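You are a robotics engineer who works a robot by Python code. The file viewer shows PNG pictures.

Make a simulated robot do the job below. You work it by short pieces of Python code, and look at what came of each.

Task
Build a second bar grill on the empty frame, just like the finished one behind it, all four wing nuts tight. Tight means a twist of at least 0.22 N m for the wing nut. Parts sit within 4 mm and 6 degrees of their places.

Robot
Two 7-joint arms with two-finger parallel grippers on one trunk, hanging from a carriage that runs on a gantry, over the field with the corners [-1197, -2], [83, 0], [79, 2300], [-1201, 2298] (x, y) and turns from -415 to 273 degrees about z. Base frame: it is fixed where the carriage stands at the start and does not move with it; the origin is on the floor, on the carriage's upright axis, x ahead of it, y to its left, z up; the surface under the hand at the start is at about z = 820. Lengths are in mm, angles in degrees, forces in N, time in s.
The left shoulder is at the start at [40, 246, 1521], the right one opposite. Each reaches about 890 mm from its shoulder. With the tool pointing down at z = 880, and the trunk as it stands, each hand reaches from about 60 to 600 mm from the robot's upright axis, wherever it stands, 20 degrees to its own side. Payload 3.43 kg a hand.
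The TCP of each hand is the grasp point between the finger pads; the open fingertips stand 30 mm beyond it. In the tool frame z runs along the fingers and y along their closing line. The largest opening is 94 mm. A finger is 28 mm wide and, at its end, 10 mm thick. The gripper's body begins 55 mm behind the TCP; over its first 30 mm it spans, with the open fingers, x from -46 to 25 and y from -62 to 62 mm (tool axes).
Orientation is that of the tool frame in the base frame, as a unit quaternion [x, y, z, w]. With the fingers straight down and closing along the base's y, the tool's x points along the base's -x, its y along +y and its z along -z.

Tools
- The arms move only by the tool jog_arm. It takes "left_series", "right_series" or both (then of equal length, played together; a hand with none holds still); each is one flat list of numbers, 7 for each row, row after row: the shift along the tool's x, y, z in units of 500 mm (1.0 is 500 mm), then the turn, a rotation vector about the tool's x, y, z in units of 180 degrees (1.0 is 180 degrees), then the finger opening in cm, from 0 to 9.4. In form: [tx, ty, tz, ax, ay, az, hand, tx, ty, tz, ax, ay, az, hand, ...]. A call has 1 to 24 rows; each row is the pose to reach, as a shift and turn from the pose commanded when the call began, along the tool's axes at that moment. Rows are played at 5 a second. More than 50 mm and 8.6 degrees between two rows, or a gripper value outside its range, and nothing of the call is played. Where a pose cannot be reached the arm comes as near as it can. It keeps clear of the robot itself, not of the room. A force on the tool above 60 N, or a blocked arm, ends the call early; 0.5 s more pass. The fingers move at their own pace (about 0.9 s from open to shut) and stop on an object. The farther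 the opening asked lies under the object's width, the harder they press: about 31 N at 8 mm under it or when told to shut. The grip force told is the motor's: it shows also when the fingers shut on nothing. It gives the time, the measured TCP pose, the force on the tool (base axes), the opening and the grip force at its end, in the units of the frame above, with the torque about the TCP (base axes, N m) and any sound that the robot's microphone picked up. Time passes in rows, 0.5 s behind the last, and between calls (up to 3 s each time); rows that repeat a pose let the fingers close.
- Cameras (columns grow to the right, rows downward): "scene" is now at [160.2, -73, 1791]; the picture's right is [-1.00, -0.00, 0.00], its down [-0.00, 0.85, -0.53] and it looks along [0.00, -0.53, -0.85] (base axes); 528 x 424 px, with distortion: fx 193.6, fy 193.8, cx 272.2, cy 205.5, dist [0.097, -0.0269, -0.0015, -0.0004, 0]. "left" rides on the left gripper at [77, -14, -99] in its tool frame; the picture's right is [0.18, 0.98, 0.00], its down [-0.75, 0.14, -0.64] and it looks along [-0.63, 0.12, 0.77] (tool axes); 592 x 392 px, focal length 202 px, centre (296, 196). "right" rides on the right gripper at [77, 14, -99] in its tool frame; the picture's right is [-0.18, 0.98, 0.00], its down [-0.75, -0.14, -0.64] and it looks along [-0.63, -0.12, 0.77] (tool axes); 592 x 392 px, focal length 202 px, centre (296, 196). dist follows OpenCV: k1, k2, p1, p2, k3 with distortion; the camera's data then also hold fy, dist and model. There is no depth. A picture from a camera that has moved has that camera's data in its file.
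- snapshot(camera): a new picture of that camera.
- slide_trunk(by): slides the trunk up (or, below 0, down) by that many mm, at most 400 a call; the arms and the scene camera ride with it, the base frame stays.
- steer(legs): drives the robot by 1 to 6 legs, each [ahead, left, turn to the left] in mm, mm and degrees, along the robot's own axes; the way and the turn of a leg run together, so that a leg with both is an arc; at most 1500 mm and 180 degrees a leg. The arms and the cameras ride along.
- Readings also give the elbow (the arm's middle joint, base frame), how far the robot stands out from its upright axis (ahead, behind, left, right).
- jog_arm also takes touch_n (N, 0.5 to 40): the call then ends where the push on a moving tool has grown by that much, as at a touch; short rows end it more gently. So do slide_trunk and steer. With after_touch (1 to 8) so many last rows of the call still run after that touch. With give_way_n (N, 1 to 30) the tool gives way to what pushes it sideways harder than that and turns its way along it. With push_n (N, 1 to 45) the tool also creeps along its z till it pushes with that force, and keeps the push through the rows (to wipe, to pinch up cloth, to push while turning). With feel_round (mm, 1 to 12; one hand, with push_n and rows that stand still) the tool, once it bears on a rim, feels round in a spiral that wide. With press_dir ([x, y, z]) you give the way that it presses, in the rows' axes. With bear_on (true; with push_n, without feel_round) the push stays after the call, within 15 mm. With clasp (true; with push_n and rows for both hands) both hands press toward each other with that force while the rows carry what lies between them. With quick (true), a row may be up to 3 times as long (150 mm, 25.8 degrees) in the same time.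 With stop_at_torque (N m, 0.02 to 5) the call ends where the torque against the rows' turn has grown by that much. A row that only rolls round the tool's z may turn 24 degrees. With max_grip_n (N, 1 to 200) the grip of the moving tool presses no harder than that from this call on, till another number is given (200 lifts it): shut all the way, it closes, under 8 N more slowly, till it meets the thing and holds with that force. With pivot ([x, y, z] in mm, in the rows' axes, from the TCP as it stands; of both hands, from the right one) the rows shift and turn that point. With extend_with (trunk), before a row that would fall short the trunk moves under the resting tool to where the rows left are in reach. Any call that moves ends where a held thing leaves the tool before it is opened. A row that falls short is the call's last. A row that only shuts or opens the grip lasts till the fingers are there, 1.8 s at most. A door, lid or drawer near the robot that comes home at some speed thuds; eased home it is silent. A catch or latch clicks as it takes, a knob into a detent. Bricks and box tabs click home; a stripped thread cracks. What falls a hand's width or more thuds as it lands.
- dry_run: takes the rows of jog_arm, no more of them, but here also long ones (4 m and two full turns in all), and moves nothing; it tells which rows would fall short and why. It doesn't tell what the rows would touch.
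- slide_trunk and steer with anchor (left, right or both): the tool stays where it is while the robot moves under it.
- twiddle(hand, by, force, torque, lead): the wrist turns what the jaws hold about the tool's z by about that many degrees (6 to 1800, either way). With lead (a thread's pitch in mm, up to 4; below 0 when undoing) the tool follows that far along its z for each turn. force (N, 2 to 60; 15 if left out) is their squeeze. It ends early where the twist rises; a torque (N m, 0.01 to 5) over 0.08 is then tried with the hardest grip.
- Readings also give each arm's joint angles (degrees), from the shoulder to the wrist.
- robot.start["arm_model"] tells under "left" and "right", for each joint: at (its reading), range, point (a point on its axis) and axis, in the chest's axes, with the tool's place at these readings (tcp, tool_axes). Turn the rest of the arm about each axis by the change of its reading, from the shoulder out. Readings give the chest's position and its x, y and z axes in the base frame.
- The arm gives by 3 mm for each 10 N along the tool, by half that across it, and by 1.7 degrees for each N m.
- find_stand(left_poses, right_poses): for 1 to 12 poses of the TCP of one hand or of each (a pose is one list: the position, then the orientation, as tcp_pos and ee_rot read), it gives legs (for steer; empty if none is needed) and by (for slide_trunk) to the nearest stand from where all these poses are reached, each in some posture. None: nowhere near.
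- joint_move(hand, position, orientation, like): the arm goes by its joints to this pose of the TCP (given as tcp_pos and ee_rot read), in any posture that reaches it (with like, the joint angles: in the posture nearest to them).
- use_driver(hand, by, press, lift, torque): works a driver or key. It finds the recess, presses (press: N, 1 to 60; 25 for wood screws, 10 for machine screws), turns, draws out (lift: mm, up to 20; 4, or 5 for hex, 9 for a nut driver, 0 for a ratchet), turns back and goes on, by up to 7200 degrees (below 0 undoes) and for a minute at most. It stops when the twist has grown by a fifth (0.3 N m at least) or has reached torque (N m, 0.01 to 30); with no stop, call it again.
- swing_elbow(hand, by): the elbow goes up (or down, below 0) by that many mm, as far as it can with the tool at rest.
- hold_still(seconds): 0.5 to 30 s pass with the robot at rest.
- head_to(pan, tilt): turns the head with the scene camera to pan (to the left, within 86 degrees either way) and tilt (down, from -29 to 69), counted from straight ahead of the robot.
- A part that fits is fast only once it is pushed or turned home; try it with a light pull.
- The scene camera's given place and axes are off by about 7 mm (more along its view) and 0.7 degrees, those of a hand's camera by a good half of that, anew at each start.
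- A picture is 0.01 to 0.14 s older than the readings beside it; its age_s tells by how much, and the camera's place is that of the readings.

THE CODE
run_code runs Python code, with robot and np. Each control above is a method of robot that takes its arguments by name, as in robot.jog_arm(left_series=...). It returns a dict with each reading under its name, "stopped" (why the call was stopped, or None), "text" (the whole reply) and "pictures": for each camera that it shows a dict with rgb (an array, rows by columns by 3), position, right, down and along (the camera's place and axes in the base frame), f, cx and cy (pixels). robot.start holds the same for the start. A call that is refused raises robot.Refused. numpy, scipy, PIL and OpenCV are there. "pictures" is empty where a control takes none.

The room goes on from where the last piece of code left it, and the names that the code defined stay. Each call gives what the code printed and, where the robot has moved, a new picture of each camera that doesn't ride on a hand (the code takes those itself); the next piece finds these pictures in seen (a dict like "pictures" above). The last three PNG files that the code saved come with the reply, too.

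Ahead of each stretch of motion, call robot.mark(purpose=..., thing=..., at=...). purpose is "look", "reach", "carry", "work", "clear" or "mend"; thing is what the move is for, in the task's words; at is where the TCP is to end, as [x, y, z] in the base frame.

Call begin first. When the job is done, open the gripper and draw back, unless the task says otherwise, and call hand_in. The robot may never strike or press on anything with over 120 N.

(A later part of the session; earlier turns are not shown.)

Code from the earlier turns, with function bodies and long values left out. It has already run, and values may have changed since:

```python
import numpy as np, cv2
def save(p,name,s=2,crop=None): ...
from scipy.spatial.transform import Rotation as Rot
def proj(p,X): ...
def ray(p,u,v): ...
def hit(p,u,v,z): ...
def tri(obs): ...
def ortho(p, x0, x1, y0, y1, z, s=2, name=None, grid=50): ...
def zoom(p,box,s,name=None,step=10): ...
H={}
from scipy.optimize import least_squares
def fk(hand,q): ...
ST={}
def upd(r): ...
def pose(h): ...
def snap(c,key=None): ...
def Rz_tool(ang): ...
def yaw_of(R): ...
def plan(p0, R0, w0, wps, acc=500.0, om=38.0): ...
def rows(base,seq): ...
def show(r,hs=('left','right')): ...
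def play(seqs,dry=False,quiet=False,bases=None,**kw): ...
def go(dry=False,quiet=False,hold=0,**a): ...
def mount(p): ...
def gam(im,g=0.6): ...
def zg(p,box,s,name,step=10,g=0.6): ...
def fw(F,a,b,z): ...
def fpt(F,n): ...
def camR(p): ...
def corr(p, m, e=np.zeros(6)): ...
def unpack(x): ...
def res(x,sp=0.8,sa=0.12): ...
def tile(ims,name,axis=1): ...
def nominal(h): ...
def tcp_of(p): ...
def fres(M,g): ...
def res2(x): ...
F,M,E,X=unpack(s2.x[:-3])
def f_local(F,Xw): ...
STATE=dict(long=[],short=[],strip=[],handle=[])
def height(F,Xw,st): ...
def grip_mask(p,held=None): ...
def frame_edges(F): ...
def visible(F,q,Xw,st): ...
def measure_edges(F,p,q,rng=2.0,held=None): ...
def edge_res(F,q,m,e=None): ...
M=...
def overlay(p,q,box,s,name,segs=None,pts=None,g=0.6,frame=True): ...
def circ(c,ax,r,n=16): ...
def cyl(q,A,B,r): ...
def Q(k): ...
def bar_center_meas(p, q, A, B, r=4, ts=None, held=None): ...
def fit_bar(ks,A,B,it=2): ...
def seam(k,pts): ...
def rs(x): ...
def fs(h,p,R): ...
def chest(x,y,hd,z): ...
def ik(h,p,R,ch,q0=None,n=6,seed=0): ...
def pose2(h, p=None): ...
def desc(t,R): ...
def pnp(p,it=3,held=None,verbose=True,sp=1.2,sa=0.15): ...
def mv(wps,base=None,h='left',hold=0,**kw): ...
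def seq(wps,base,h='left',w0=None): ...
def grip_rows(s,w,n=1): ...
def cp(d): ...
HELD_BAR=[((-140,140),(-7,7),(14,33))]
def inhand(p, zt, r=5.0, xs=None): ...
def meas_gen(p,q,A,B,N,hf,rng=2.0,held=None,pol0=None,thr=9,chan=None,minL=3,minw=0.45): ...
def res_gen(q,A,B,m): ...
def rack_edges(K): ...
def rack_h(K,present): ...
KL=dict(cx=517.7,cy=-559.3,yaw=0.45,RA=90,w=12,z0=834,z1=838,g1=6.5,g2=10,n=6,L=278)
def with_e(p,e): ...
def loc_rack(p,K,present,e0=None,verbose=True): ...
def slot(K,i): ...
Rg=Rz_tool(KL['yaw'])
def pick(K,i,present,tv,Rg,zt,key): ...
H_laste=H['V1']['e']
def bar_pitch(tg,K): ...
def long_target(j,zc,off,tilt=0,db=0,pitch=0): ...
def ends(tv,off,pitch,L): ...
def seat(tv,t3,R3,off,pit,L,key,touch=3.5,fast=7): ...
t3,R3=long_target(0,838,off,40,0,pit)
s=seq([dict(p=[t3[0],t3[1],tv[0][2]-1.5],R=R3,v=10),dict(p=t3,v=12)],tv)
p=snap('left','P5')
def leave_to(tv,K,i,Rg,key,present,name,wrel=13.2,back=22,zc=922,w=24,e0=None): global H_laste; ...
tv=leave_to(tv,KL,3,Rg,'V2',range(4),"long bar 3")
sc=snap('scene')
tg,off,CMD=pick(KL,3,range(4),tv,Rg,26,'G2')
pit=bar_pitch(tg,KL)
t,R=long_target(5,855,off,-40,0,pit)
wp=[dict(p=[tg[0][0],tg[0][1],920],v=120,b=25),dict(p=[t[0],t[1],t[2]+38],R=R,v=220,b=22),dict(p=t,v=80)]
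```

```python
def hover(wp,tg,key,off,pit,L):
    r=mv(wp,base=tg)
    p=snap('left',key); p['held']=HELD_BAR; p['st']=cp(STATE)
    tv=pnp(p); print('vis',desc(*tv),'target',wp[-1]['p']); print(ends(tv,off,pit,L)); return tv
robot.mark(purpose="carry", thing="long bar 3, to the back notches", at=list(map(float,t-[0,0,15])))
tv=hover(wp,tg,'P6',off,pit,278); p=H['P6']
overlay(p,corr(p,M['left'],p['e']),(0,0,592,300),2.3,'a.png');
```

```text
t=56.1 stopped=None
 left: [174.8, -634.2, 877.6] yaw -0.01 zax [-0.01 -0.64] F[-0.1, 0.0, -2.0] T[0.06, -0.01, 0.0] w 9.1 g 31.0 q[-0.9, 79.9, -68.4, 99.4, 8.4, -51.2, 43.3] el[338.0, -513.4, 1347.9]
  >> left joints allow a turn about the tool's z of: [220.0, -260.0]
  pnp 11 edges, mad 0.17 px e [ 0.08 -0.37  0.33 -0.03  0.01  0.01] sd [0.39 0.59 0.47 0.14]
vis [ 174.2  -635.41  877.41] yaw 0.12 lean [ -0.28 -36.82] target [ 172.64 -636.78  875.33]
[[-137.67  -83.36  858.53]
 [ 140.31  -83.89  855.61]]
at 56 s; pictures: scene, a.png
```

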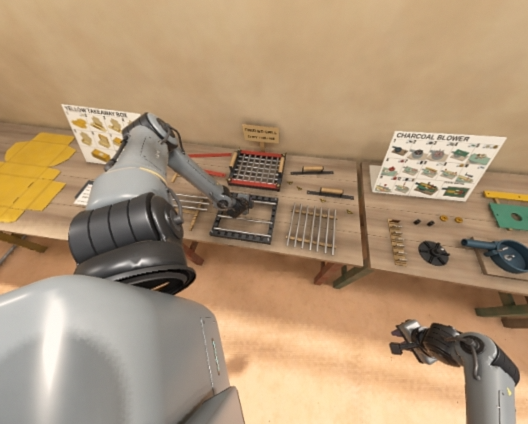

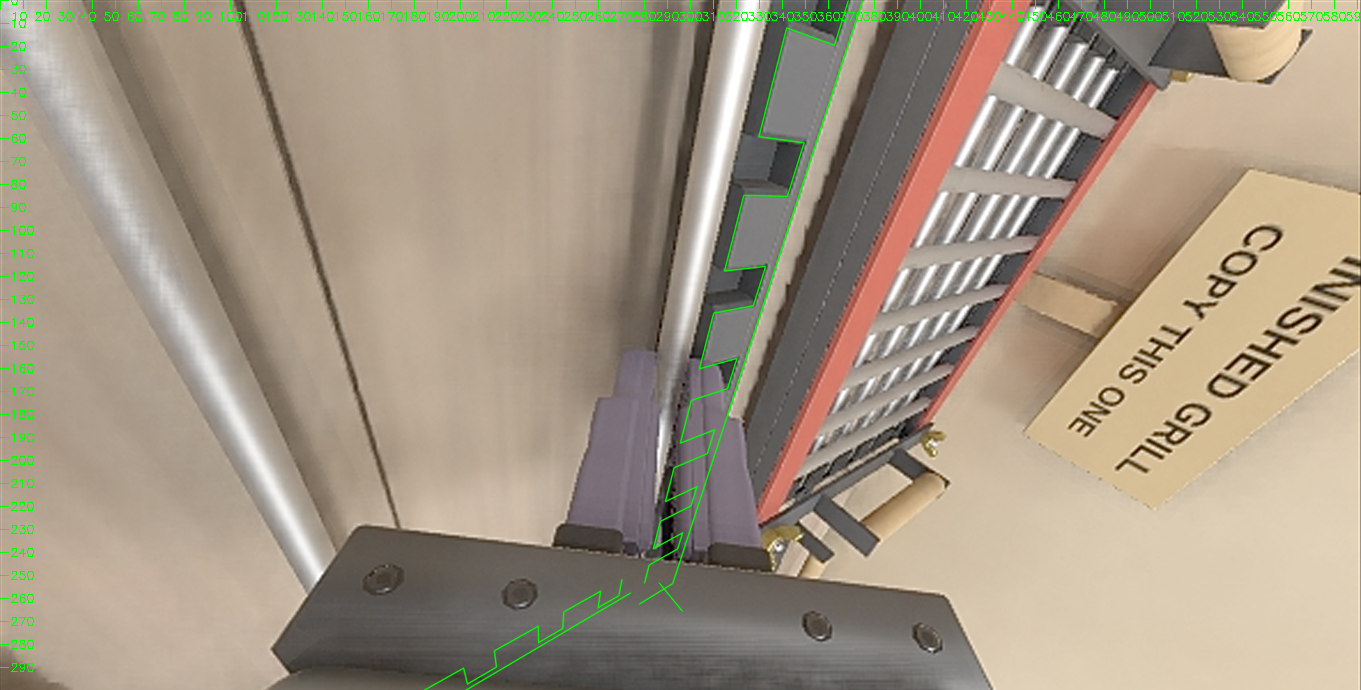

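```python
def seat(tv,t3,R3,off,pit,L,key,touch=8,fast=8):
    s=seq([dict(p=[t3[0],t3[1],tv[0][2]-4],R=R3,v=25),dict(p=t3+[0,0,fast],v=24),dict(p=t3,v=13)],tv)
    r=play({'left':s},bases={'left':tv},touch_n=touch)
    p=snap('left',key); p['held']=HELD_BAR; p['st']=cp(STATE)
    t2=pnp(p); print('vis',desc(*t2),'target',t3); print(ends(t2,off,pit,L)); return t2,r
t3,R3=long_target(5,838,off,-40,0,pit)
tv,r=seat(tv,t3,R3,off,pit,278,'P7')
```

```text
t=58.1 stopped=stopped in row 6 (left hand): the force on the tool changed by as much as was asked; the commanded pose now lies on the row's line, as far along as the tool got
 left: [172.6, -636.7, 860.4] yaw -0.03 zax [ 0.   -0.65] F[0.0, -0.1, 0.7] T[0.03, -0.11, 0.11] w 9.1 g 30.5 q[-0.5, 76.6, -68.6, 95.7, 9.2, -51.1, 41.2] el[334.0, -507.2, 1329.5]
  >> left joints allow a turn about the tool's z of: [230.0, -260.0] | stopped in row 6 (left hand): the force on the tool changed by as much as was asked; the commanded pose now lies on the row's line, as far along as the tool got
  pnp 14 edges, mad 0.23 px e [-0.93 -0.95  0.14  0.06  0.01 -0.04] sd [0.38 0.52 0.43 0.15]
vis [ 172.07 -636.33  859.89] yaw 0.05 lean [  0.19 -37.04] target [ 172.64 -636.78  858.33]
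[[-139.59  -84.21  839.47]
 [ 138.4   -85.1   839.83]]
at 58 s; pictures: scene
```

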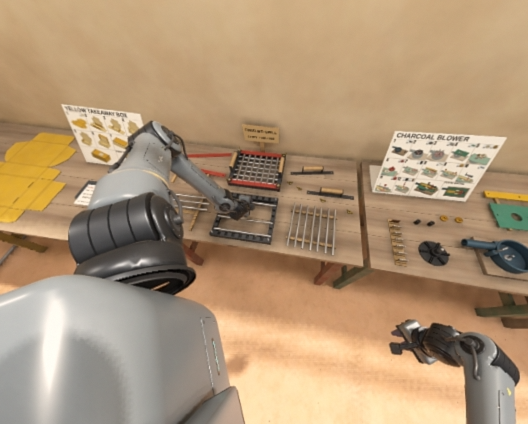

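```python
def cycle_long(tv,i,j,n,wrel,back):
    global off,pit
    tv=leave_to(tv,KL,i,Rg,'V%d'%n,range(i+1),"long bar %d"%n,wrel=wrel,back=back)
    tg,off,CMD=pick(KL,i,range(i+1),tv,Rg,24.5,'G%d'%n); pit=bar_pitch(tg,KL)
    assert 8<ST['left_gripper_width']<10.5 and abs(off[0])<3
    t,R=long_target(j,853,off,0,0,pit)
    robot.mark(purpose="carry", thing="long bar %d"%n, at=list(map(float,t-[0,0,13.5])))
    wp=[dict(p=[tg[0][0],tg[0][1],915],v=120,b=25),dict(p=[t[0],t[1],915],R=R,v=220,b=22),dict(p=t,v=80)]
    tv=hover(wp,tg,'PH%d'%n,off,pit,278)
    en=ends(tv,off,pit,278); assert abs(en[:,0].mean())<5 and np.abs(en[:,1]-(2.5-j)*34).max()<5
    t3,R3=long_target(j,838,off,0,0,pit)
    return seat(tv,t3,R3,off,pit,278,'PS%d'%n)[0]
STATE['long'].append(5)
tv=cycle_long(tv,2,1,4,13.2,22)
p=H['PS4']; overlay(p,corr(p,M['left'],p['e']),(0,0,592,300),2.3,'a.png');
```

```text
t=61.9 stopped=None
 left: [517.1, -575.8, 892.1] yaw 0.23 zax [0. 0.] F[-0.4, 0.7, 0.5] T[0.01, -0.01, 0.02] w 24.2 g 0.0 q[-20.5, 88.7, -91.1, 70.9, 22.3, 16.5, 64.9] el[363.1, -508.9, 1400.5]
  >> left joints allow a turn about the tool's z of: [230.0, -100.0]
  rack 14 edges, mad 0.15 px e [-1.73  0.52  1.38  0.08  0.05 -0.18] sd [0.34 0.44 0.36 0.07]
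hover [ 515.34 -574.98  892.22] yaw 0.24 lean [0.24 0.19] target [ 517.89 -575.58  889.18]
t=63.7 stopped=None
 left: [520.6, -576.2, 862.6] yaw 0.92 zax [0. 0.] F[0.0, -0.4, 0.3] T[0.01, 0.01, -0.05] w 9.0 g 30.8 q[-19.9, 83.2, -90.1, 64.1, 20.8, 17.8, 65.4] el[370.9, -499.7, 1365.6]
  >> left joints allow a turn about the tool's z of: [240.0, -110.0]
  rack 11 edges, mad 0.10 px e [-1.36  0.57 -1.2   0.06  0.02 -0.09] sd [0.28 0.34 0.39 0.06]
grasp [ 518.25 -576.46  860.87] yaw 0.77 lean [0.24 0.06] target [ 517.89 -575.58  861.68] bar in hand [-0.45 -0.86 23.69]
t=66.9 stopped=None
 left: [176.9, -516.0, 877.1] yaw 0.34 zax [-0.  0.] F[0.1, -0.1, -1.5] T[-0.03, -0.02, 0.02] w 9.0 g 31.0 q[-3.0, 85.5, -57.4, 105.8, -31.1, -17.9, 66.0] el[337.8, -520.0, 1381.2]
  >> left joints allow a turn about the tool's z of: [230.0, -100.0]
  pnp 46 edges, mad 0.27 px e [-1.62 -0.34 -0.02  0.25  0.1  -0.03] sd [0.26 0.39 0.27 0.05]
vis [ 175.51 -515.86  877.11] yaw 0.22 lean [-0.19  0.51] target [ 172.99 -517.84  876.69]
[[-136.65   52.92  854.45]
 [ 141.34   53.45  852.38]]
t=68.5 stopped=None
 left: [174.5, -519.6, 863.1] yaw -0.11 zax [ 0.   -0.01] F[0.9, 1.2, 4.4] T[0.02, -0.28, 0.06] w 9.0 g 31.5 q[-2.6, 82.9, -57.3, 103.3, -31.7, -19.1, 64.6] el[339.2, -519.6, 1366.8]
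  >> left joints allow a turn about the tool's z of: [230.0, -110.0]
  pnp 39 edges, mad 0.23 px e [-0.2  -0.22 -0.41  0.23  0.01 -0.02] sd [0.22 0.38 0.27 0.05]
vis [ 173.03 -518.84  863.85] yaw -0.01 lean [ 0.3  -0.25] target [ 172.99 -517.84  861.69]
[[-138.94   50.19  840.01]
 [ 139.06   49.6   840.31]]
at 69 s; pictures: scene, a.png
```

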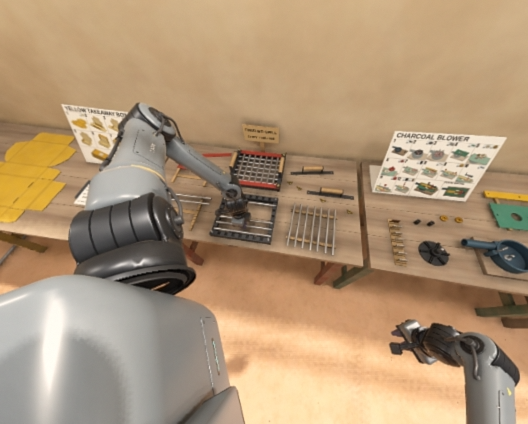

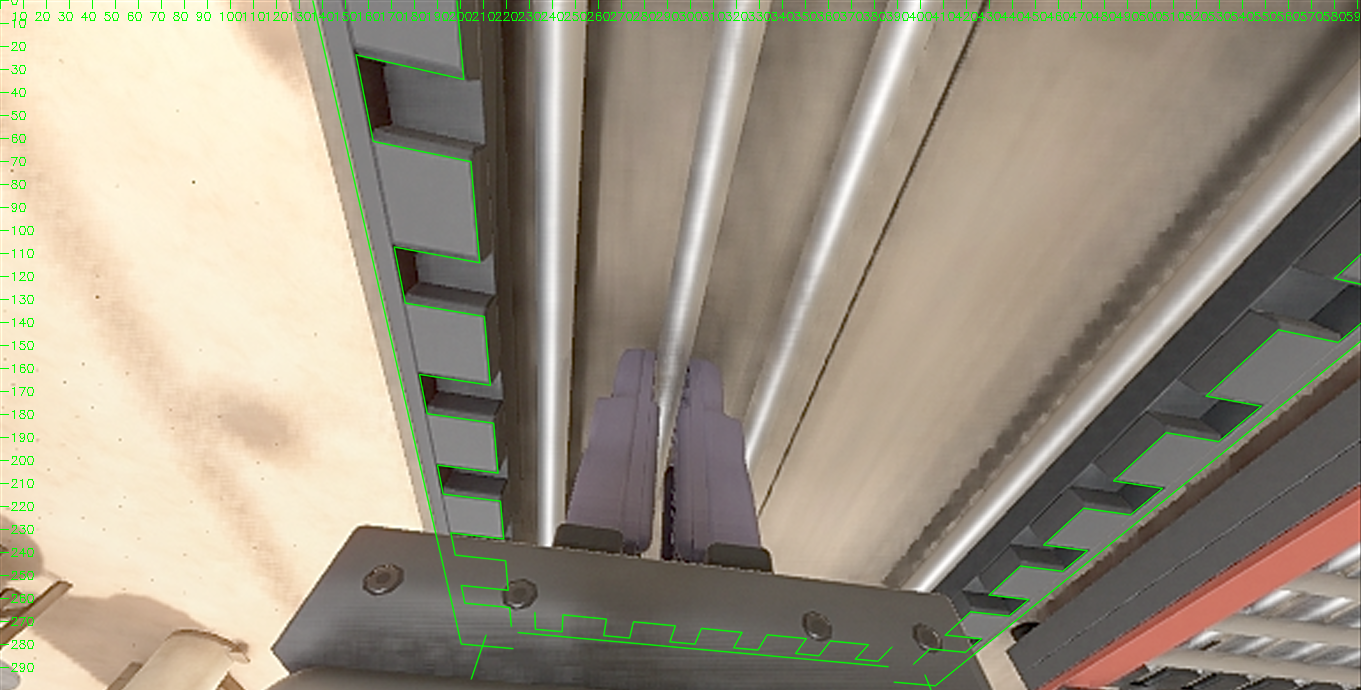

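```python
STATE['long'].append(1)
tv=cycle_long(tv,1,3,5,18,14)
```

```text
t=72.6 stopped=None
 left: [519.4, -608.8, 887.1] yaw 0.46 zax [ 0. -0.] F[0.3, -0.5, -0.9] T[0.0, 0.02, 0.01] w 24.0 g 0.0 q[-19.6, 86.5, -88.9, 63.5, 19.7, 21.5, 65.8] el[364.1, -501.4, 1382.9]
  >> left joints allow a turn about the tool's z of: [240.0, -100.0]
  rack 15 edges, mad 0.13 px e [-2.32 -0.77  1.93  0.07  0.02  0.  ] sd [0.32 0.33 0.36 0.05]
hover [ 517.31 -608.32  888.19] yaw 0.24 lean [ 0.28 -0.13] target [ 518.15 -609.58  889.18]
t=74.5 stopped=None
 left: [520.0, -610.4, 861.3] yaw 0.46 zax [-0. -0.] F[-0.4, 0.3, -0.7] T[0.0, -0.08, 0.0] w 9.2 g 30.9 q[-19.0, 81.4, -87.9, 56.8, 18.8, 23.5, 65.7] el[368.5, -495.6, 1361.1]
  >> left joints allow a turn about the tool's z of: [250.0, -110.0]
  rack 11 edges, mad 0.10 px e [-1.14  0.21  0.68  0.02  0.02 -0.03] sd [0.25 0.29 0.35 0.06]
grasp [ 518.02 -610.36  862.25] yaw 0.33 lean [-0.3  -0.25] target [ 518.15 -609.58  861.68] bar in hand [ 0.26 -0.88 25.07]
t=77.8 stopped=None
 left: [175.6, -588.0, 877.3] yaw 0.34 zax [-0.  0.] F[0.3, 0.4, -2.3] T[0.01, 0.01, 0.01] w 9.2 g 30.9 q[-0.4, 83.5, -52.9, 94.0, -37.0, -9.4, 60.6] el[333.0, -521.7, 1372.9]
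  >> left joints allow a turn about the tool's z of: [230.0, -110.0]
  pnp 53 edges, mad 0.46 px e [-0.06  1.26  0.14  0.11 -0.11  0.  ] sd [0.22 0.39 0.2  0.04]
vis [ 174.28 -586.84  876.35] yaw 0.36 lean [-0.14  0.34] target [ 172.65 -585.84  878.07]
[[-137.31  -18.44  850.9 ]
 [ 140.69  -17.28  851.67]]
t=79.1 stopped=None
 left: [172.8, -587.2, 863.9] yaw 0.11 zax [-0. -0.] F[2.5, 3.4, 3.5] T[0.06, -0.12, -0.06] w 9.2 g 31.4 q[-0.1, 81.2, -52.9, 92.0, -37.1, -10.4, 59.2] el[332.2, -518.6, 1360.7]
  >> left joints allow a turn about the tool's z of: [230.0, -110.0]
  pnp 50 edges, mad 0.38 px e [ 0.37  0.81  0.33 -0.11  0.05 -0.04] sd [0.16 0.31 0.12 0.04]
vis [ 172.13 -586.84  864.19] yaw 0.18 lean [-0.17 -0.12] target [ 172.65 -585.84  863.07]
[[-139.47  -18.21  838.8 ]
 [ 138.53  -17.89  839.44]]
at 79 s; pictures: scene
```

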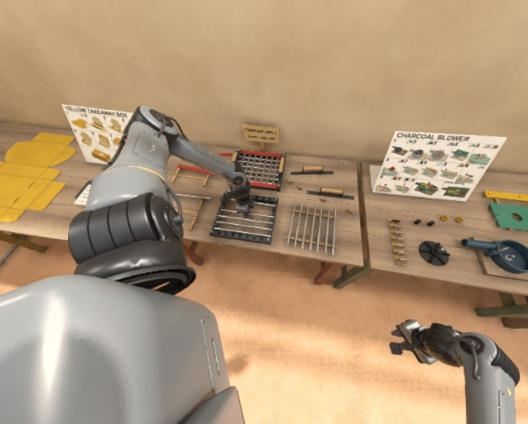

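```python
STATE['long'].append(3)
tv=cycle_long(tv,0,4,6,18,14)
```

```text
t=82.9 stopped=None
 left: [518.6, -644.9, 887.6] yaw 0.34 zax [-0.  0.] F[0.5, 0.1, -0.1] T[-0.02, -0.02, 0.01] w 23.1 g 0.0 q[-18.6, 83.7, -85.6, 54.2, 16.3, 28.9, 65.6] el[363.9, -499.3, 1367.3]
  >> left joints allow a turn about the tool's z of: [250.0, -110.0]
  rack 17 edges, mad 0.11 px e [-0.95 -0.49  1.31  0.03  0.01 -0.02] sd [0.33 0.33 0.44 0.05]
hover [ 516.92 -644.95  887.87] yaw 0.22 lean [-0.16  0.25] target [ 518.4  -643.58  889.18]
t=84.5 stopped=None
 left: [519.3, -644.2, 862.6] yaw 0.80 zax [-0.   -0.01] F[-0.4, 0.5, 0.9] T[-0.01, -0.02, 0.03] w 8.9 g 31.1 q[-17.7, 78.7, -84.8, 48.4, 14.7, 29.6, 65.0] el[366.2, -491.6, 1344.0]
  >> left joints allow a turn about the tool's z of: [270.0, -360.0]
  rack 13 edges, mad 0.09 px e [-2.35 -0.36 -0.28 -0.01 -0.03  0.01] sd [0.29 0.28 0.41 0.05]
grasp [ 517.81 -643.74  861.93] yaw 0.74 lean [-0.02 -0.28] target [ 518.4  -643.58  861.68] bar in hand [ 0.61 -0.28 24.75]
t=87.8 stopped=None
 left: [175.1, -616.6, 874.6] yaw -0.23 zax [-0.  0.] F[-0.3, 0.8, -2.3] T[-0.02, 0.05, 0.0] w 8.9 g 31.1 q[1.3, 81.6, -51.0, 88.3, -40.0, -7.1, 56.8] el[328.7, -519.4, 1362.4]
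  >> left joints allow a turn about the tool's z of: [230.0, -120.0]
  pnp 49 edges, mad 0.33 px e [-1.12  0.69  0.52 -0.03  0.05 -0.02] sd [0.19 0.32 0.16 0.04]
vis [ 174.06 -615.77  875.5 ] yaw -0.12 lean [-0.05 -0.07] target [ 172.25 -619.84  877.75]
[[-137.2   -46.4   850.83]
 [ 140.8   -47.54  850.68]]
t=89.1 stopped=None
 left: [173.6, -623.0, 864.6] yaw 0.11 zax [-0.  0.] F[-0.1, 1.9, -1.3] T[0.08, 0.01, -0.1] w 8.9 g 30.9 q[2.3, 79.2, -50.9, 85.0, -41.0, -6.9, 55.1] el[327.3, -518.7, 1349.2]
  >> left joints allow a turn about the tool's z of: [230.0, -120.0]
  pnp 42 edges, mad 0.36 px e [-0.59  0.16 -0.79 -0.1   0.06  0.03] sd [0.21 0.3  0.21 0.05]
vis [ 172.13 -620.76  864.45] yaw 0.25 lean [0.03 0.07] target [ 172.25 -619.84  862.75]
[[-139.1   -52.21  839.58]
 [ 138.89  -51.55  839.82]]
at 89 s; pictures: scene
```

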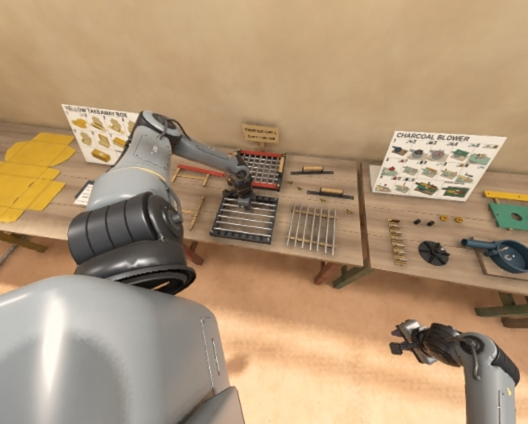

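```python
STATE['long'].append(4)
KS=dict(KL,cx=-159.0,cy=-564,yaw=87.2,RA=72,n=7,L=234)
for k,uv in [('L2',(133,54)),('L2',(150,153)),('R4',(270,43)),('R4',(293,172))]: print(k,f_local(KS,hit(Q(k),*uv,832.2)))
ks=['L1','L2','R2','R3','R4']
ortho(Q('R4'),-280,-30,-700,-430,832.2,4,'b.png',10);
```

```text
L2 (np.float64(74.58724618515795), np.float64(-109.46826328648831))
L2 (np.float64(-75.36880254243391), np.float64(-99.33156466548678))
R4 (np.float64(75.23606810042271), np.float64(-86.05684984399883))
R4 (np.float64(-75.72666035595361), np.float64(-86.5493424366829))
at 89 s; pictures: b.png
```

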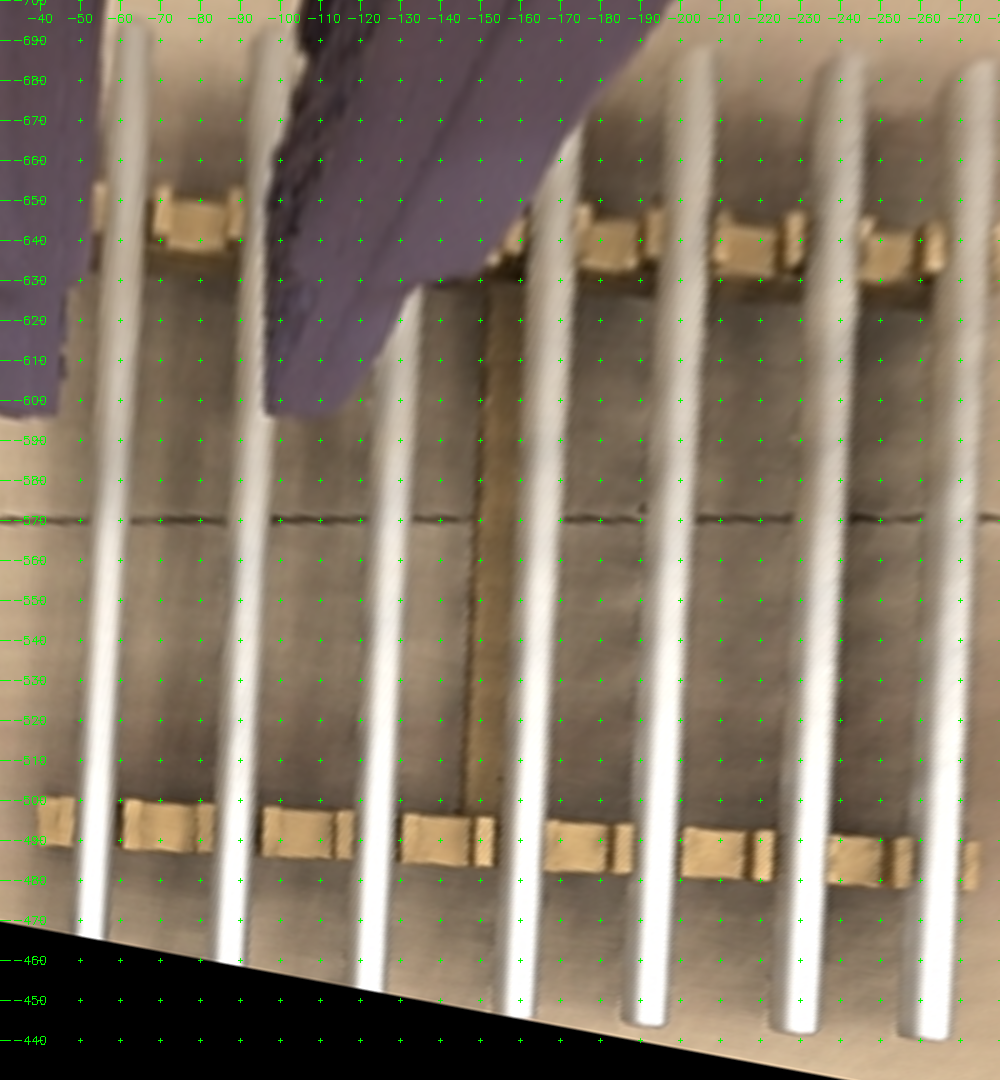

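```python
KS['RA']=75.; KN2=['cx','cy','yaw','RA','z0']
for it in range(4):
    ms={k:meas_gen(H[k],Q(k),*rack_edges(KS),rack_h(KS,list(range(7))),[2.5,2,1.5,1.5][it],pol0=1,thr=15) for k in ks}
    def f(x):
        K=dict(KS,**dict(zip(KN2,x))); K['z1']=K['z0']+5; A,B,_=rack_edges(K)
        return np.concatenate([res_gen(Q(k),A,B,ms[k])/0.35 for k in ks])
    s=least_squares(f,[KS[n] for n in KN2],loss='soft_l1'); KS.update(zip(KN2,s.x)); KS['z1']=KS['z0']+5
print({k:round(float(v),2) for k,v in KS.items()},[(k,len(ms[k]),np.median(np.abs(res_gen(Q(k),*rack_edges(KS)[:2],ms[k]))).round(2)) for k in ks])
# near ends of the bars in rack axes
for k,uvs in [('R2',[(470,40.2),(440.5,44.8),(411.7,49.5),(381.3,54.2),(355.5,58.9),(326.5,63.5),(302,67.7)]),('L1',[(244.4,69),(224.8,63.5),(204.7,58.3),(182.6,52.2),(162.6,46.8),(139,40.8),(117.6,34.8)])]:
    print(k,np.array([f_local(KS,hit(Q(k),*uv,KS['z0']+5)) for uv in uvs]).T)
RgS=Rz_tool(KS['yaw']-180)
def short_target(k,zc,off,pitch=0):
    c=fw(F,(k-3)*34.,0,zc); R=Rz_tool(F['yaw']-90)*Rot.from_euler('y',pitch,degrees=True); return c-R.apply(off),R
c=slot(KS,0); c6=slot(KS,6); t,R=short_target(6,849,np.array([0,0,26.]))
mv([dict(p=[tv[0][0],tv[0][1],925]),dict(p=[c[0],c[1],925],R=RgS),dict(p=c+[0,0,26]),dict(p=[c[0],c[1],925]),dict(p=[t[0],t[1],925],R=R),dict(p=t),dict(p=[t[0],t[1],925]),dict(p=[c6[0],c6[1],925],R=RgS),dict(p=c6+[0,0,26])],base=tv,dry=True);
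```

```text
{'cx': -159.92, 'cy': -564.05, 'yaw': 87.22, 'RA': 75.18, 'w': 11.69, 'z0': 832.86, 'z1': 837.86, 'g1': 6.56, 'g2': 9.9, 'n': 7.0, 'L': 234.0} [('L1', 24, np.float64(0.09)), ('L2', 46, np.float64(0.29)), ('R2', 30, np.float64(0.23)), ('R3', 23, np.float64(0.29)), ('R4', 39, np.float64(0.27))]
R2 [[ 117.57  117.76  117.73  117.98  117.44  117.55  117.31]
 [-102.75  -68.96  -35.27    1.2    32.8    69.21  100.7 ]]
L1 [[ 117.32  117.64  117.31  117.51  117.52  117.    117.33]
 [-102.75  -68.91  -35.18    0.81   32.46   68.84  100.68]]
every row is in reach
at 89 s; pictures: scene
```

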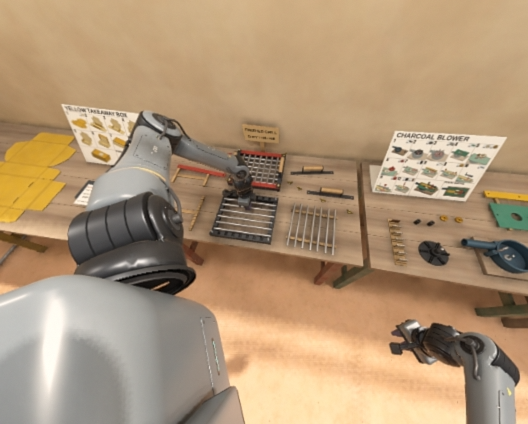

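```python
tv=leave_to(tv,KS,0,RgS,'SV0',range(7),"short bar 1",wrel=18,back=14,e0=np.zeros(6))
p=H['SV0']; A,B,_=rack_edges(KS); overlay(p,corr(p,M['left'],p['e']),(0,0,592,300),2.3,'a.png',list(zip(A,B)),g=0.8);
```

```text
t=93.8 stopped=None
 left: [-57.7, -571.1, 889.6] yaw -92.84 zax [0. 0.] F[0.6, -0.1, 0.4] T[0.0, 0.0, 0.0] w 23.9 g 0.1 q[31.9, 55.0, -55.0, 79.9, -67.6, -25.7, -25.3] el[204.1, -517.4, 1262.2]
  >> left joints allow a turn about the tool's z of: [160.0, -210.0]
  rack 36 edges, mad 0.17 px e [-1.06  1.4   0.15  0.03 -0.18 -0.16] sd [0.26 0.22 0.33 0.05]
hover [ -59.03 -570.07  889.95] yaw -93.01 lean [0.38 0.05] target [ -58.04 -568.99  889.86]
at 94 s; pictures: scene, a.png
```

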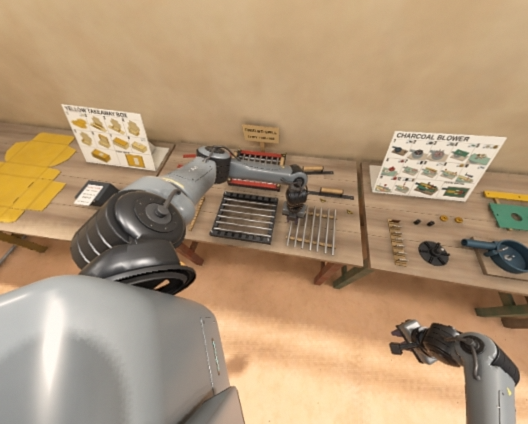

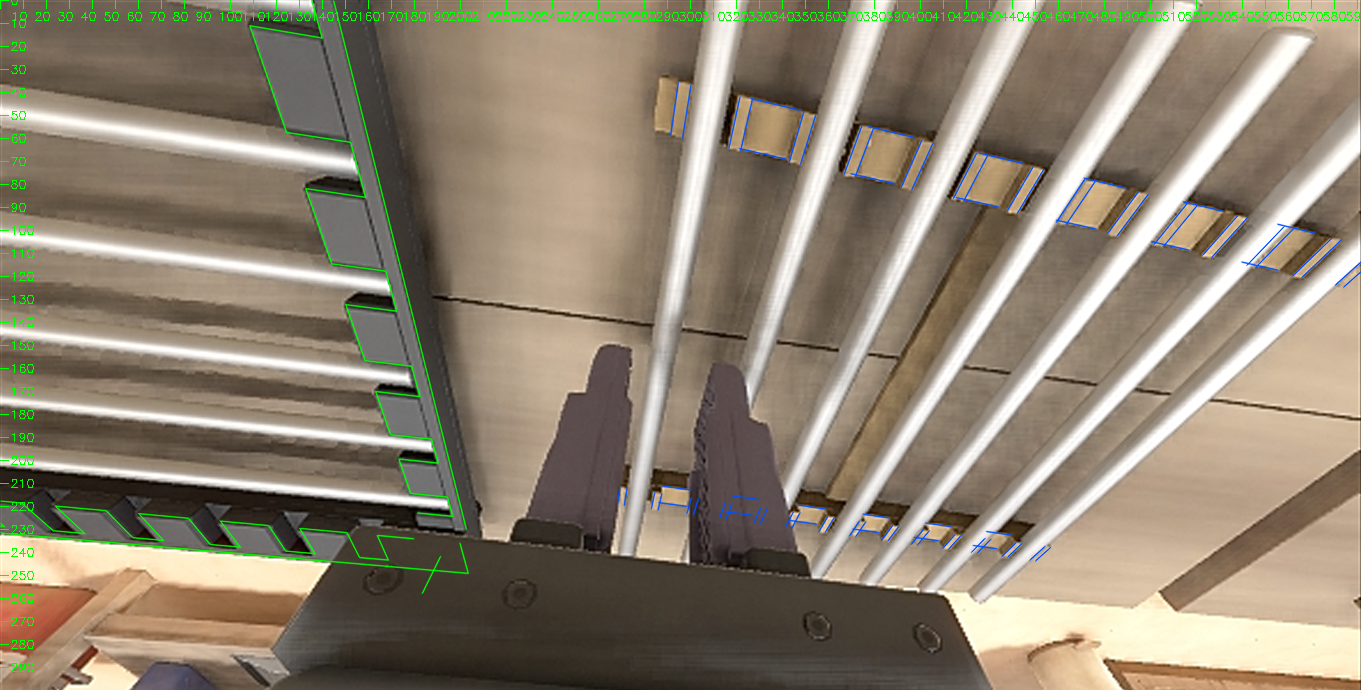

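```python
HELD_BAR=[((-120,120),(-7,7),(14,33))]
def carry_short(tv,i,k,n):
    global off,pit
    tg,off,CMD=pick(KS,i,range(i,7),tv,RgS,26,'SG%d'%n); pit=bar_pitch(tg,KS)
    assert 8<ST['left_gripper_width']<10.5 and abs(off[0])<3
    t,R=short_target(k,863.5,off,pit)
    robot.mark(purpose="carry", thing="short bar %d"%n, at=list(map(float,t-[0,0,14])))
    wp=[dict(p=[tg[0][0],tg[0][1],924],v=130,b=22),dict(p=[t[0],t[1],924],R=R,v=220,b=20),dict(p=t,v=80)]
    return hover(wp,tg,'SH%d'%n,off,pit,234)
tv=carry_short(tv,0,6,1)
p=H['SH1']; overlay(p,corr(p,M['left'],p['e']),(0,0,592,300),2.3,'a.png',g=0.8);
```

```text
t=95.8 stopped=None
 left: [-56.7, -569.0, 862.1] yaw -92.92 zax [-0. -0.] F[0.6, 0.4, 0.1] T[-0.04, 0.01, 0.0] w 8.9 g 31.0 q[30.5, 53.1, -56.1, 76.3, -63.2, -25.7, -28.5] el[201.1, -514.4, 1249.9]
  >> left joints allow a turn about the tool's z of: [160.0, -360.0]
  rack 28 edges, mad 0.21 px e [-0.41  1.19  1.    0.02 -0.08 -0.04] sd [0.24 0.21 0.33 0.06]
grasp [ -57.8  -567.85  863.3 ] yaw -92.91 lean [-0.19 -0.1 ] target [ -58.04 -568.99  863.86] bar in hand [ 1.11  0.1  25.45]
t=99.0 stopped=None
 left: [276.0, -569.1, 887.9] yaw -89.76 zax [-0.01 -0.01] F[0.0, 0.2, -2.1] T[-0.01, 0.0, -0.03] w 8.9 g 30.7 q[-3.6, 94.2, -69.9, 98.8, -16.2, -4.3, -29.2] el[343.8, -524.0, 1433.2]
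  >> left joints allow a turn about the tool's z of: [140.0, -200.0]
  pnp 21 edges, mad 0.15 px e [-0.87  1.74 -0.24 -0.04  0.02 -0.06] sd [0.39 0.4  0.41 0.1 ]
vis [ 275.01 -565.77  888.02] yaw -89.88 lean [-0.21 -0.22] target [ 274.74 -567.48  888.94]
[[ 102.18  118.65  862.34]
 [ 102.17 -115.35  862.81]]
at 99 s; pictures: scene, a.png
```

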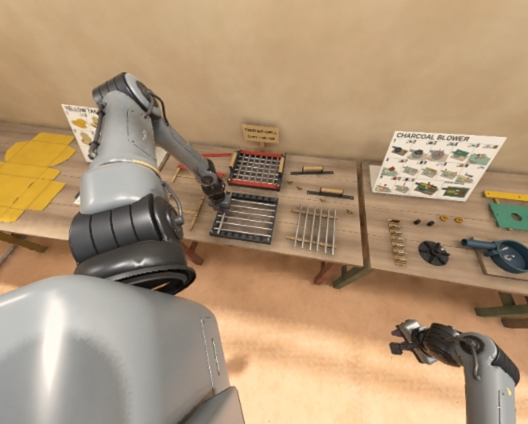

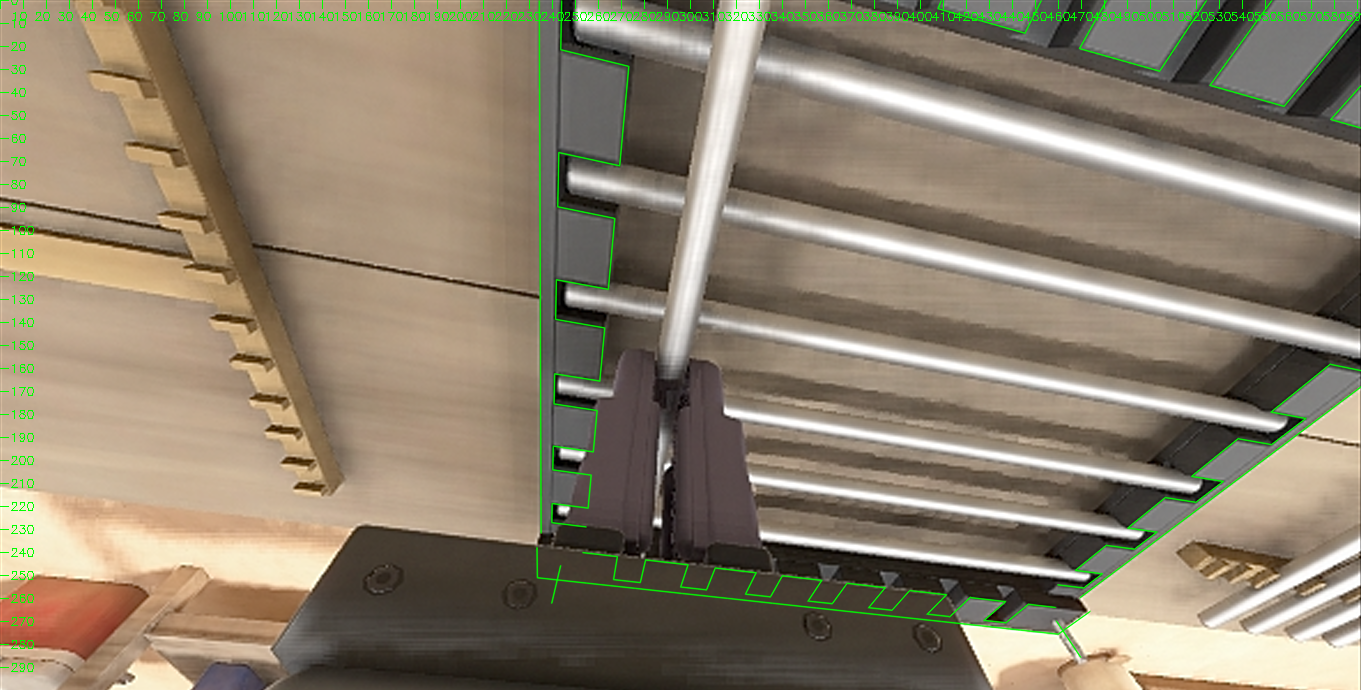

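```python
t3,R3=short_target(6,848,off,pit)
tv,r=seat(tv,t3,R3,off,pit,234,'SS1')
```

```text
t=100.3 stopped=None
 left: [275.4, -568.2, 874.0] yaw -89.51 zax [ 0.01 -0.01] F[-1.0, 2.0, 3.8] T[-0.03, -0.01, -0.07] w 8.9 g 31.4 q[-3.4, 91.7, -69.5, 96.3, -17.2, -4.6, -29.7] el[345.5, -521.6, 1413.7]
  >> left joints allow a turn about the tool's z of: [140.0, -200.0]
  pnp 20 edges, mad 0.26 px e [-0.57  0.21  0.09  0.08  0.05 -0.19] sd [0.34 0.45 0.4  0.13]
vis [ 274.75 -568.46  874.81] yaw -89.63 lean [ 0.24 -0.16] target [ 274.74 -567.48  873.44]
[[ 101.61  115.99  849.25]
 [ 102.63 -118.01  849.49]]
at 100 s; pictures: scene
```

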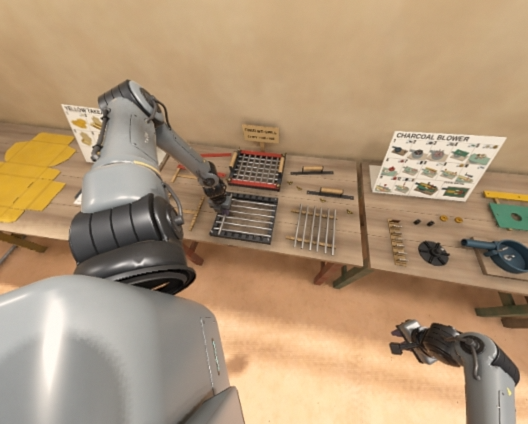

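```python
def cycle_short(tv,i,n):
    k=6-i
    tv=leave_to(tv,KS,i,RgS,'SV%d'%n,range(i,7),"short bar %d"%n,wrel=17,back=12,zc=915,e0=H['SG%d'%(n-1)]['e']*0.7)
    assert np.linalg.norm(tv[0]-slot(KS,i)-[0,0,52])<7
    tv=carry_short(tv,i,k,n)
    en=ends(tv,off,pit,234); assert abs(en[:,1].mean())<5 and np.abs(en[:,0]-(k-3)*34).max()<5
    t3,R3=short_target(k,848,off,pit)
    tv,r=seat(tv,t3,R3,off,pit,234,'SS%d'%n)
    en=ends(tv,off,pit,234); STATE['short'].append(k)
    return tv,en[:,2].mean()<851.3
STATE['short'].append(6)
for i in(1,2,3):
    tv,ok=cycle_short(tv,i,i+1)
    if not ok: print('NOT SEATED',i); break
p=H['SS%d'%(i+1)]; overlay(p,corr(p,M['left'],p['e']),(0,0,592,300),2.3,'a.png',g=0.8);
```

```text
t=104.6 stopped=None
 left: [-91.9, -566.3, 889.0] yaw -92.59 zax [0.   0.01] F[0.7, 0.4, -1.2] T[-0.01, -0.04, 0.0] w 24.1 g 0.0 q[34.0, 49.6, -52.8, 75.0, -70.3, -28.2, -26.0] el[173.8, -515.9, 1250.1]
  >> left joints allow a turn about the tool's z of: [160.0, -210.0]
  rack 38 edges, mad 0.13 px e [-0.7   1.47  1.13  0.03 -0.1  -0.06] sd [0.28 0.21 0.25 0.04]
hover [ -92.25 -565.72  889.58] yaw -92.70 lean [0.17 0.35] target [ -92.   -567.35  889.86]
t=106.2 stopped=None
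 left: [-90.4, -570.0, 863.0] yaw -92.51 zax [-0.01 -0.  ] F[0.1, 0.3, 0.5] T[-0.03, -0.04, 0.06] w 9.0 g 30.9 q[33.0, 48.0, -54.1, 71.0, -65.4, -28.1, -29.9] el[169.8, -506.9, 1239.4]
  >> left joints allow a turn about the tool's z of: [160.0, -360.0]
  rack 31 edges, mad 0.21 px e [-0.73  2.14 -0.17 -0.06 -0.11 -0.09] sd [0.27 0.2  0.27 0.05]
grasp [ -91.47 -568.37  864.22] yaw -92.64 lean [-0.35 -0.28] target [ -92.   -567.35  863.86] bar in hand [-1.14  0.43 26.35]
t=109.4 stopped=None
 left: [242.7, -571.5, 889.7] yaw -90.16 zax [-0.   -0.01] F[-0.8, -0.7, -0.8] T[-0.03, -0.05, 0.03] w 8.9 g 30.9 q[-4.6, 92.4, -62.8, 99.5, -22.5, -6.7, -28.5] el[341.6, -523.6, 1420.8]
  >> left joints allow a turn about the tool's z of: [140.0, -200.0]
  pnp 33 edges, mad 0.13 px e [-0.14 -0.71 -0.1   0.03  0.01 -0.03] sd [0.39 0.25 0.28 0.06]
vis [ 241.67 -571.45  888.89] yaw -90.14 lean [-0.1  -0.33] target [ 240.75 -569.7   889.86]
[[  69.41  115.24  862.47]
 [  68.35 -118.76  862.59]]
t=111.0 stopped=None
 left: [241.7, -570.9, 875.9] yaw -89.84 zax [ 0. -0.] F[0.2, 0.9, 0.1] T[-0.18, 0.02, 0.0] w 8.9 g 31.1 q[-4.5, 90.0, -62.6, 97.3, -22.9, -7.0, -29.1] el[341.5, -521.1, 1405.7]
  >> left joints allow a turn about the tool's z of: [140.0, -200.0]
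  pnp 23 edges, mad 0.20 px e [-0.53  0.22 -0.08 -0.07 -0.25 -0.03] sd [0.52 0.75 0.35 0.09]
vis [ 240.2  -569.31  875.3 ] yaw -89.82 lean [ 0.27 -0.34] target [ 240.75 -569.7   874.36]
[[  67.45  117.37  848.86]
 [  67.71 -116.63  849.02]]
t=114.7 stopped=None
 left: [-126.4, -567.8, 889.0] yaw -92.92 zax [-0.01  0.01] F[0.3, -0.1, 0.1] T[-0.02, 0.02, 0.02] w 23.9 g 0.0 q[38.0, 44.5, -53.8, 68.8, -71.1, -29.2, -27.4] el[140.6, -507.9, 1241.8]
  >> left joints allow a turn about the tool's z of: [160.0, -360.0]
  rack 35 edges, mad 0.13 px e [-0.83  0.92  0.51  0.04 -0.13  0.02] sd [0.32 0.23 0.17 0.04]
hover [-127.97 -565.48  890.47] yaw -92.90 lean [-0.1   0.33] target [-125.96 -565.7   889.86]
t=116.3 stopped=None
 left: [-123.6, -567.1, 865.0] yaw -92.76 zax [ 0.01 -0.  ] F[0.2, 0.1, 0.8] T[-0.01, -0.02, 0.02] w 9.1 g 31.2 q[37.3, 42.7, -55.3, 64.7, -67.3, -29.4, -30.6] el[135.5, -502.4, 1235.7]
  >> left joints allow a turn about the tool's z of: [180.0, -360.0]
  rack 34 edges, mad 0.17 px e [-2.18  1.93  0.71 -0.02 -0.14 -0.09] sd [0.26 0.17 0.14 0.03]
grasp [-125.01 -565.27  865.15] yaw -92.89 lean [ 0.43 -0.13] target [-125.96 -565.7   863.86] bar in hand [ 0.42  1.14 27.28]
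t=119.2 stopped=None
 left: [209.8, -568.5, 888.1] yaw -89.84 zax [-0. -0.] F[-0.5, -0.3, -0.9] T[-0.01, 0.01, 0.0] w 9.1 g 30.5 q[-2.9, 89.6, -59.0, 99.7, -28.2, -9.0, -27.3] el[340.6, -523.2, 1406.2]
  >> left joints allow a turn about the tool's z of: [140.0, -190.0]
  pnp 30 edges, mad 0.18 px e [-0.72  0.59  2.13 -0.03 -0.07 -0.09] sd [0.49 0.24 0.2  0.07]
vis [ 208.89 -567.08  887.6 ] yaw -89.77 lean [-0.22 -0.06] target [ 206.74 -568.3   890.78]
[[  35.82  118.24  860.42]
 [  36.28 -115.76  860.22]]
t=120.7 stopped=None
 left: [207.4, -571.3, 876.8] yaw -89.84 zax [-0. -0.] F[0.9, 2.0, 2.9] T[0.11, -0.03, -0.03] w 9.1 g 30.9 q[-2.4, 87.3, -58.6, 97.5, -29.1, -9.2, -28.4] el[338.0, -524.3, 1392.3]
  >> left joints allow a turn about the tool's z of: [140.0, -200.0]
  pnp 25 edges, mad 0.21 px e [-0.74 -0.   -0.57  0.02 -0.08  0.01] sd [0.53 1.2  0.21 0.08]
vis [ 206.18 -570.52  876.14] yaw -89.79 lean [-0.12 -0.1 ] target [ 206.74 -568.3   875.28]
[[  33.18  114.78  848.89]
 [  33.57 -119.21  848.82]]
t=125.0 stopped=None
 left: [-161.8, -562.7, 886.8] yaw -92.51 zax [ 0. -0.] F[-0.3, 0.5, 0.0] T[0.01, 0.02, 0.0] w 23.8 g 0.0 q[41.0, 38.7, -53.2, 61.7, -71.9, -31.8, -29.1] el[108.6, -496.2, 1237.7]
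  >> left joints allow a turn about the tool's z of: [180.0, -360.0]
  rack 34 edges, mad 0.17 px e [-0.97  1.9   0.99  0.01 -0.13 -0.08] sd [0.34 0.23 0.17 0.04]
hover [-161.93 -561.75  888.39] yaw -92.57 lean [0.21 0.1 ] target [-159.92 -564.05  889.86]
t=126.7 stopped=None
 left: [-157.6, -568.0, 863.8] yaw -93.00 zax [-0.01 -0.  ] F[-0.6, -1.0, 0.3] T[-0.03, -0.01, 0.05] w 8.8 g 30.9 q[40.3, 37.4, -54.4, 57.5, -67.2, -30.5, -33.8] el[105.2, -490.8, 1227.1]
  >> left joints allow a turn about the tool's z of: [180.0, -360.0]
  rack 32 edges, mad 0.17 px e [-0.62  2.56  0.94  0.   -0.05 -0.09] sd [0.23 0.19 0.12 0.04]
grasp [-159.74 -565.43  864.97] yaw -93.04 lean [-0.37 -0.03] target [-159.92 -564.05  863.86] bar in hand [-1.4   0.08 27.1 ]
t=129.9 stopped=None
 left: [173.8, -568.9, 889.8] yaw -90.00 zax [ 0.   -0.01] F[0.4, 0.8, -1.9] T[0.04, 0.0, 0.0] w 8.7 g 30.9 q[3.5, 86.3, -58.8, 99.7, -35.5, -12.1, -26.2] el[335.3, -524.5, 1389.2]
  >> left joints allow a turn about the tool's z of: [140.0, -200.0]
  pnp 33 edges, mad 0.19 px e [-0.47 -0.83 -0.26  0.07  0.07  0.01] sd [0.57 0.24 0.14 0.06]
vis [ 173.55 -570.84  890.16] yaw -89.94 lean [ 0.06 -0.34] target [ 172.75 -570.21  890.61]
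[[   0.93  116.23  862.45]
 [   0.72 -117.76  863.65]]
t=131.2 stopped=None
 left: [173.2, -570.5, 877.0] yaw -89.68 zax [ 0. -0.] F[0.8, -2.0, 0.5] T[-0.21, -0.03, -0.05] w 8.7 g 30.8 q[3.5, 84.0, -58.8, 97.2, -35.4, -12.0, -27.2] el[333.3, -524.2, 1374.2]
  >> left joints allow a turn about the tool's z of: [140.0, -200.0]
  pnp 29 edges, mad 0.18 px e [-0.59  0.5   0.39  0.02 -0.09 -0.08] sd [0.5  0.21 0.11 0.07]
vis [ 172.04 -571.33  876.54] yaw -89.68 lean [ 0.21 -0.14] target [ 172.75 -570.21  875.11]
[[  -1.03  115.84  849.23]
 [  -0.2  -118.16  849.63]]
at 131 s; pictures: scene, a.png
```

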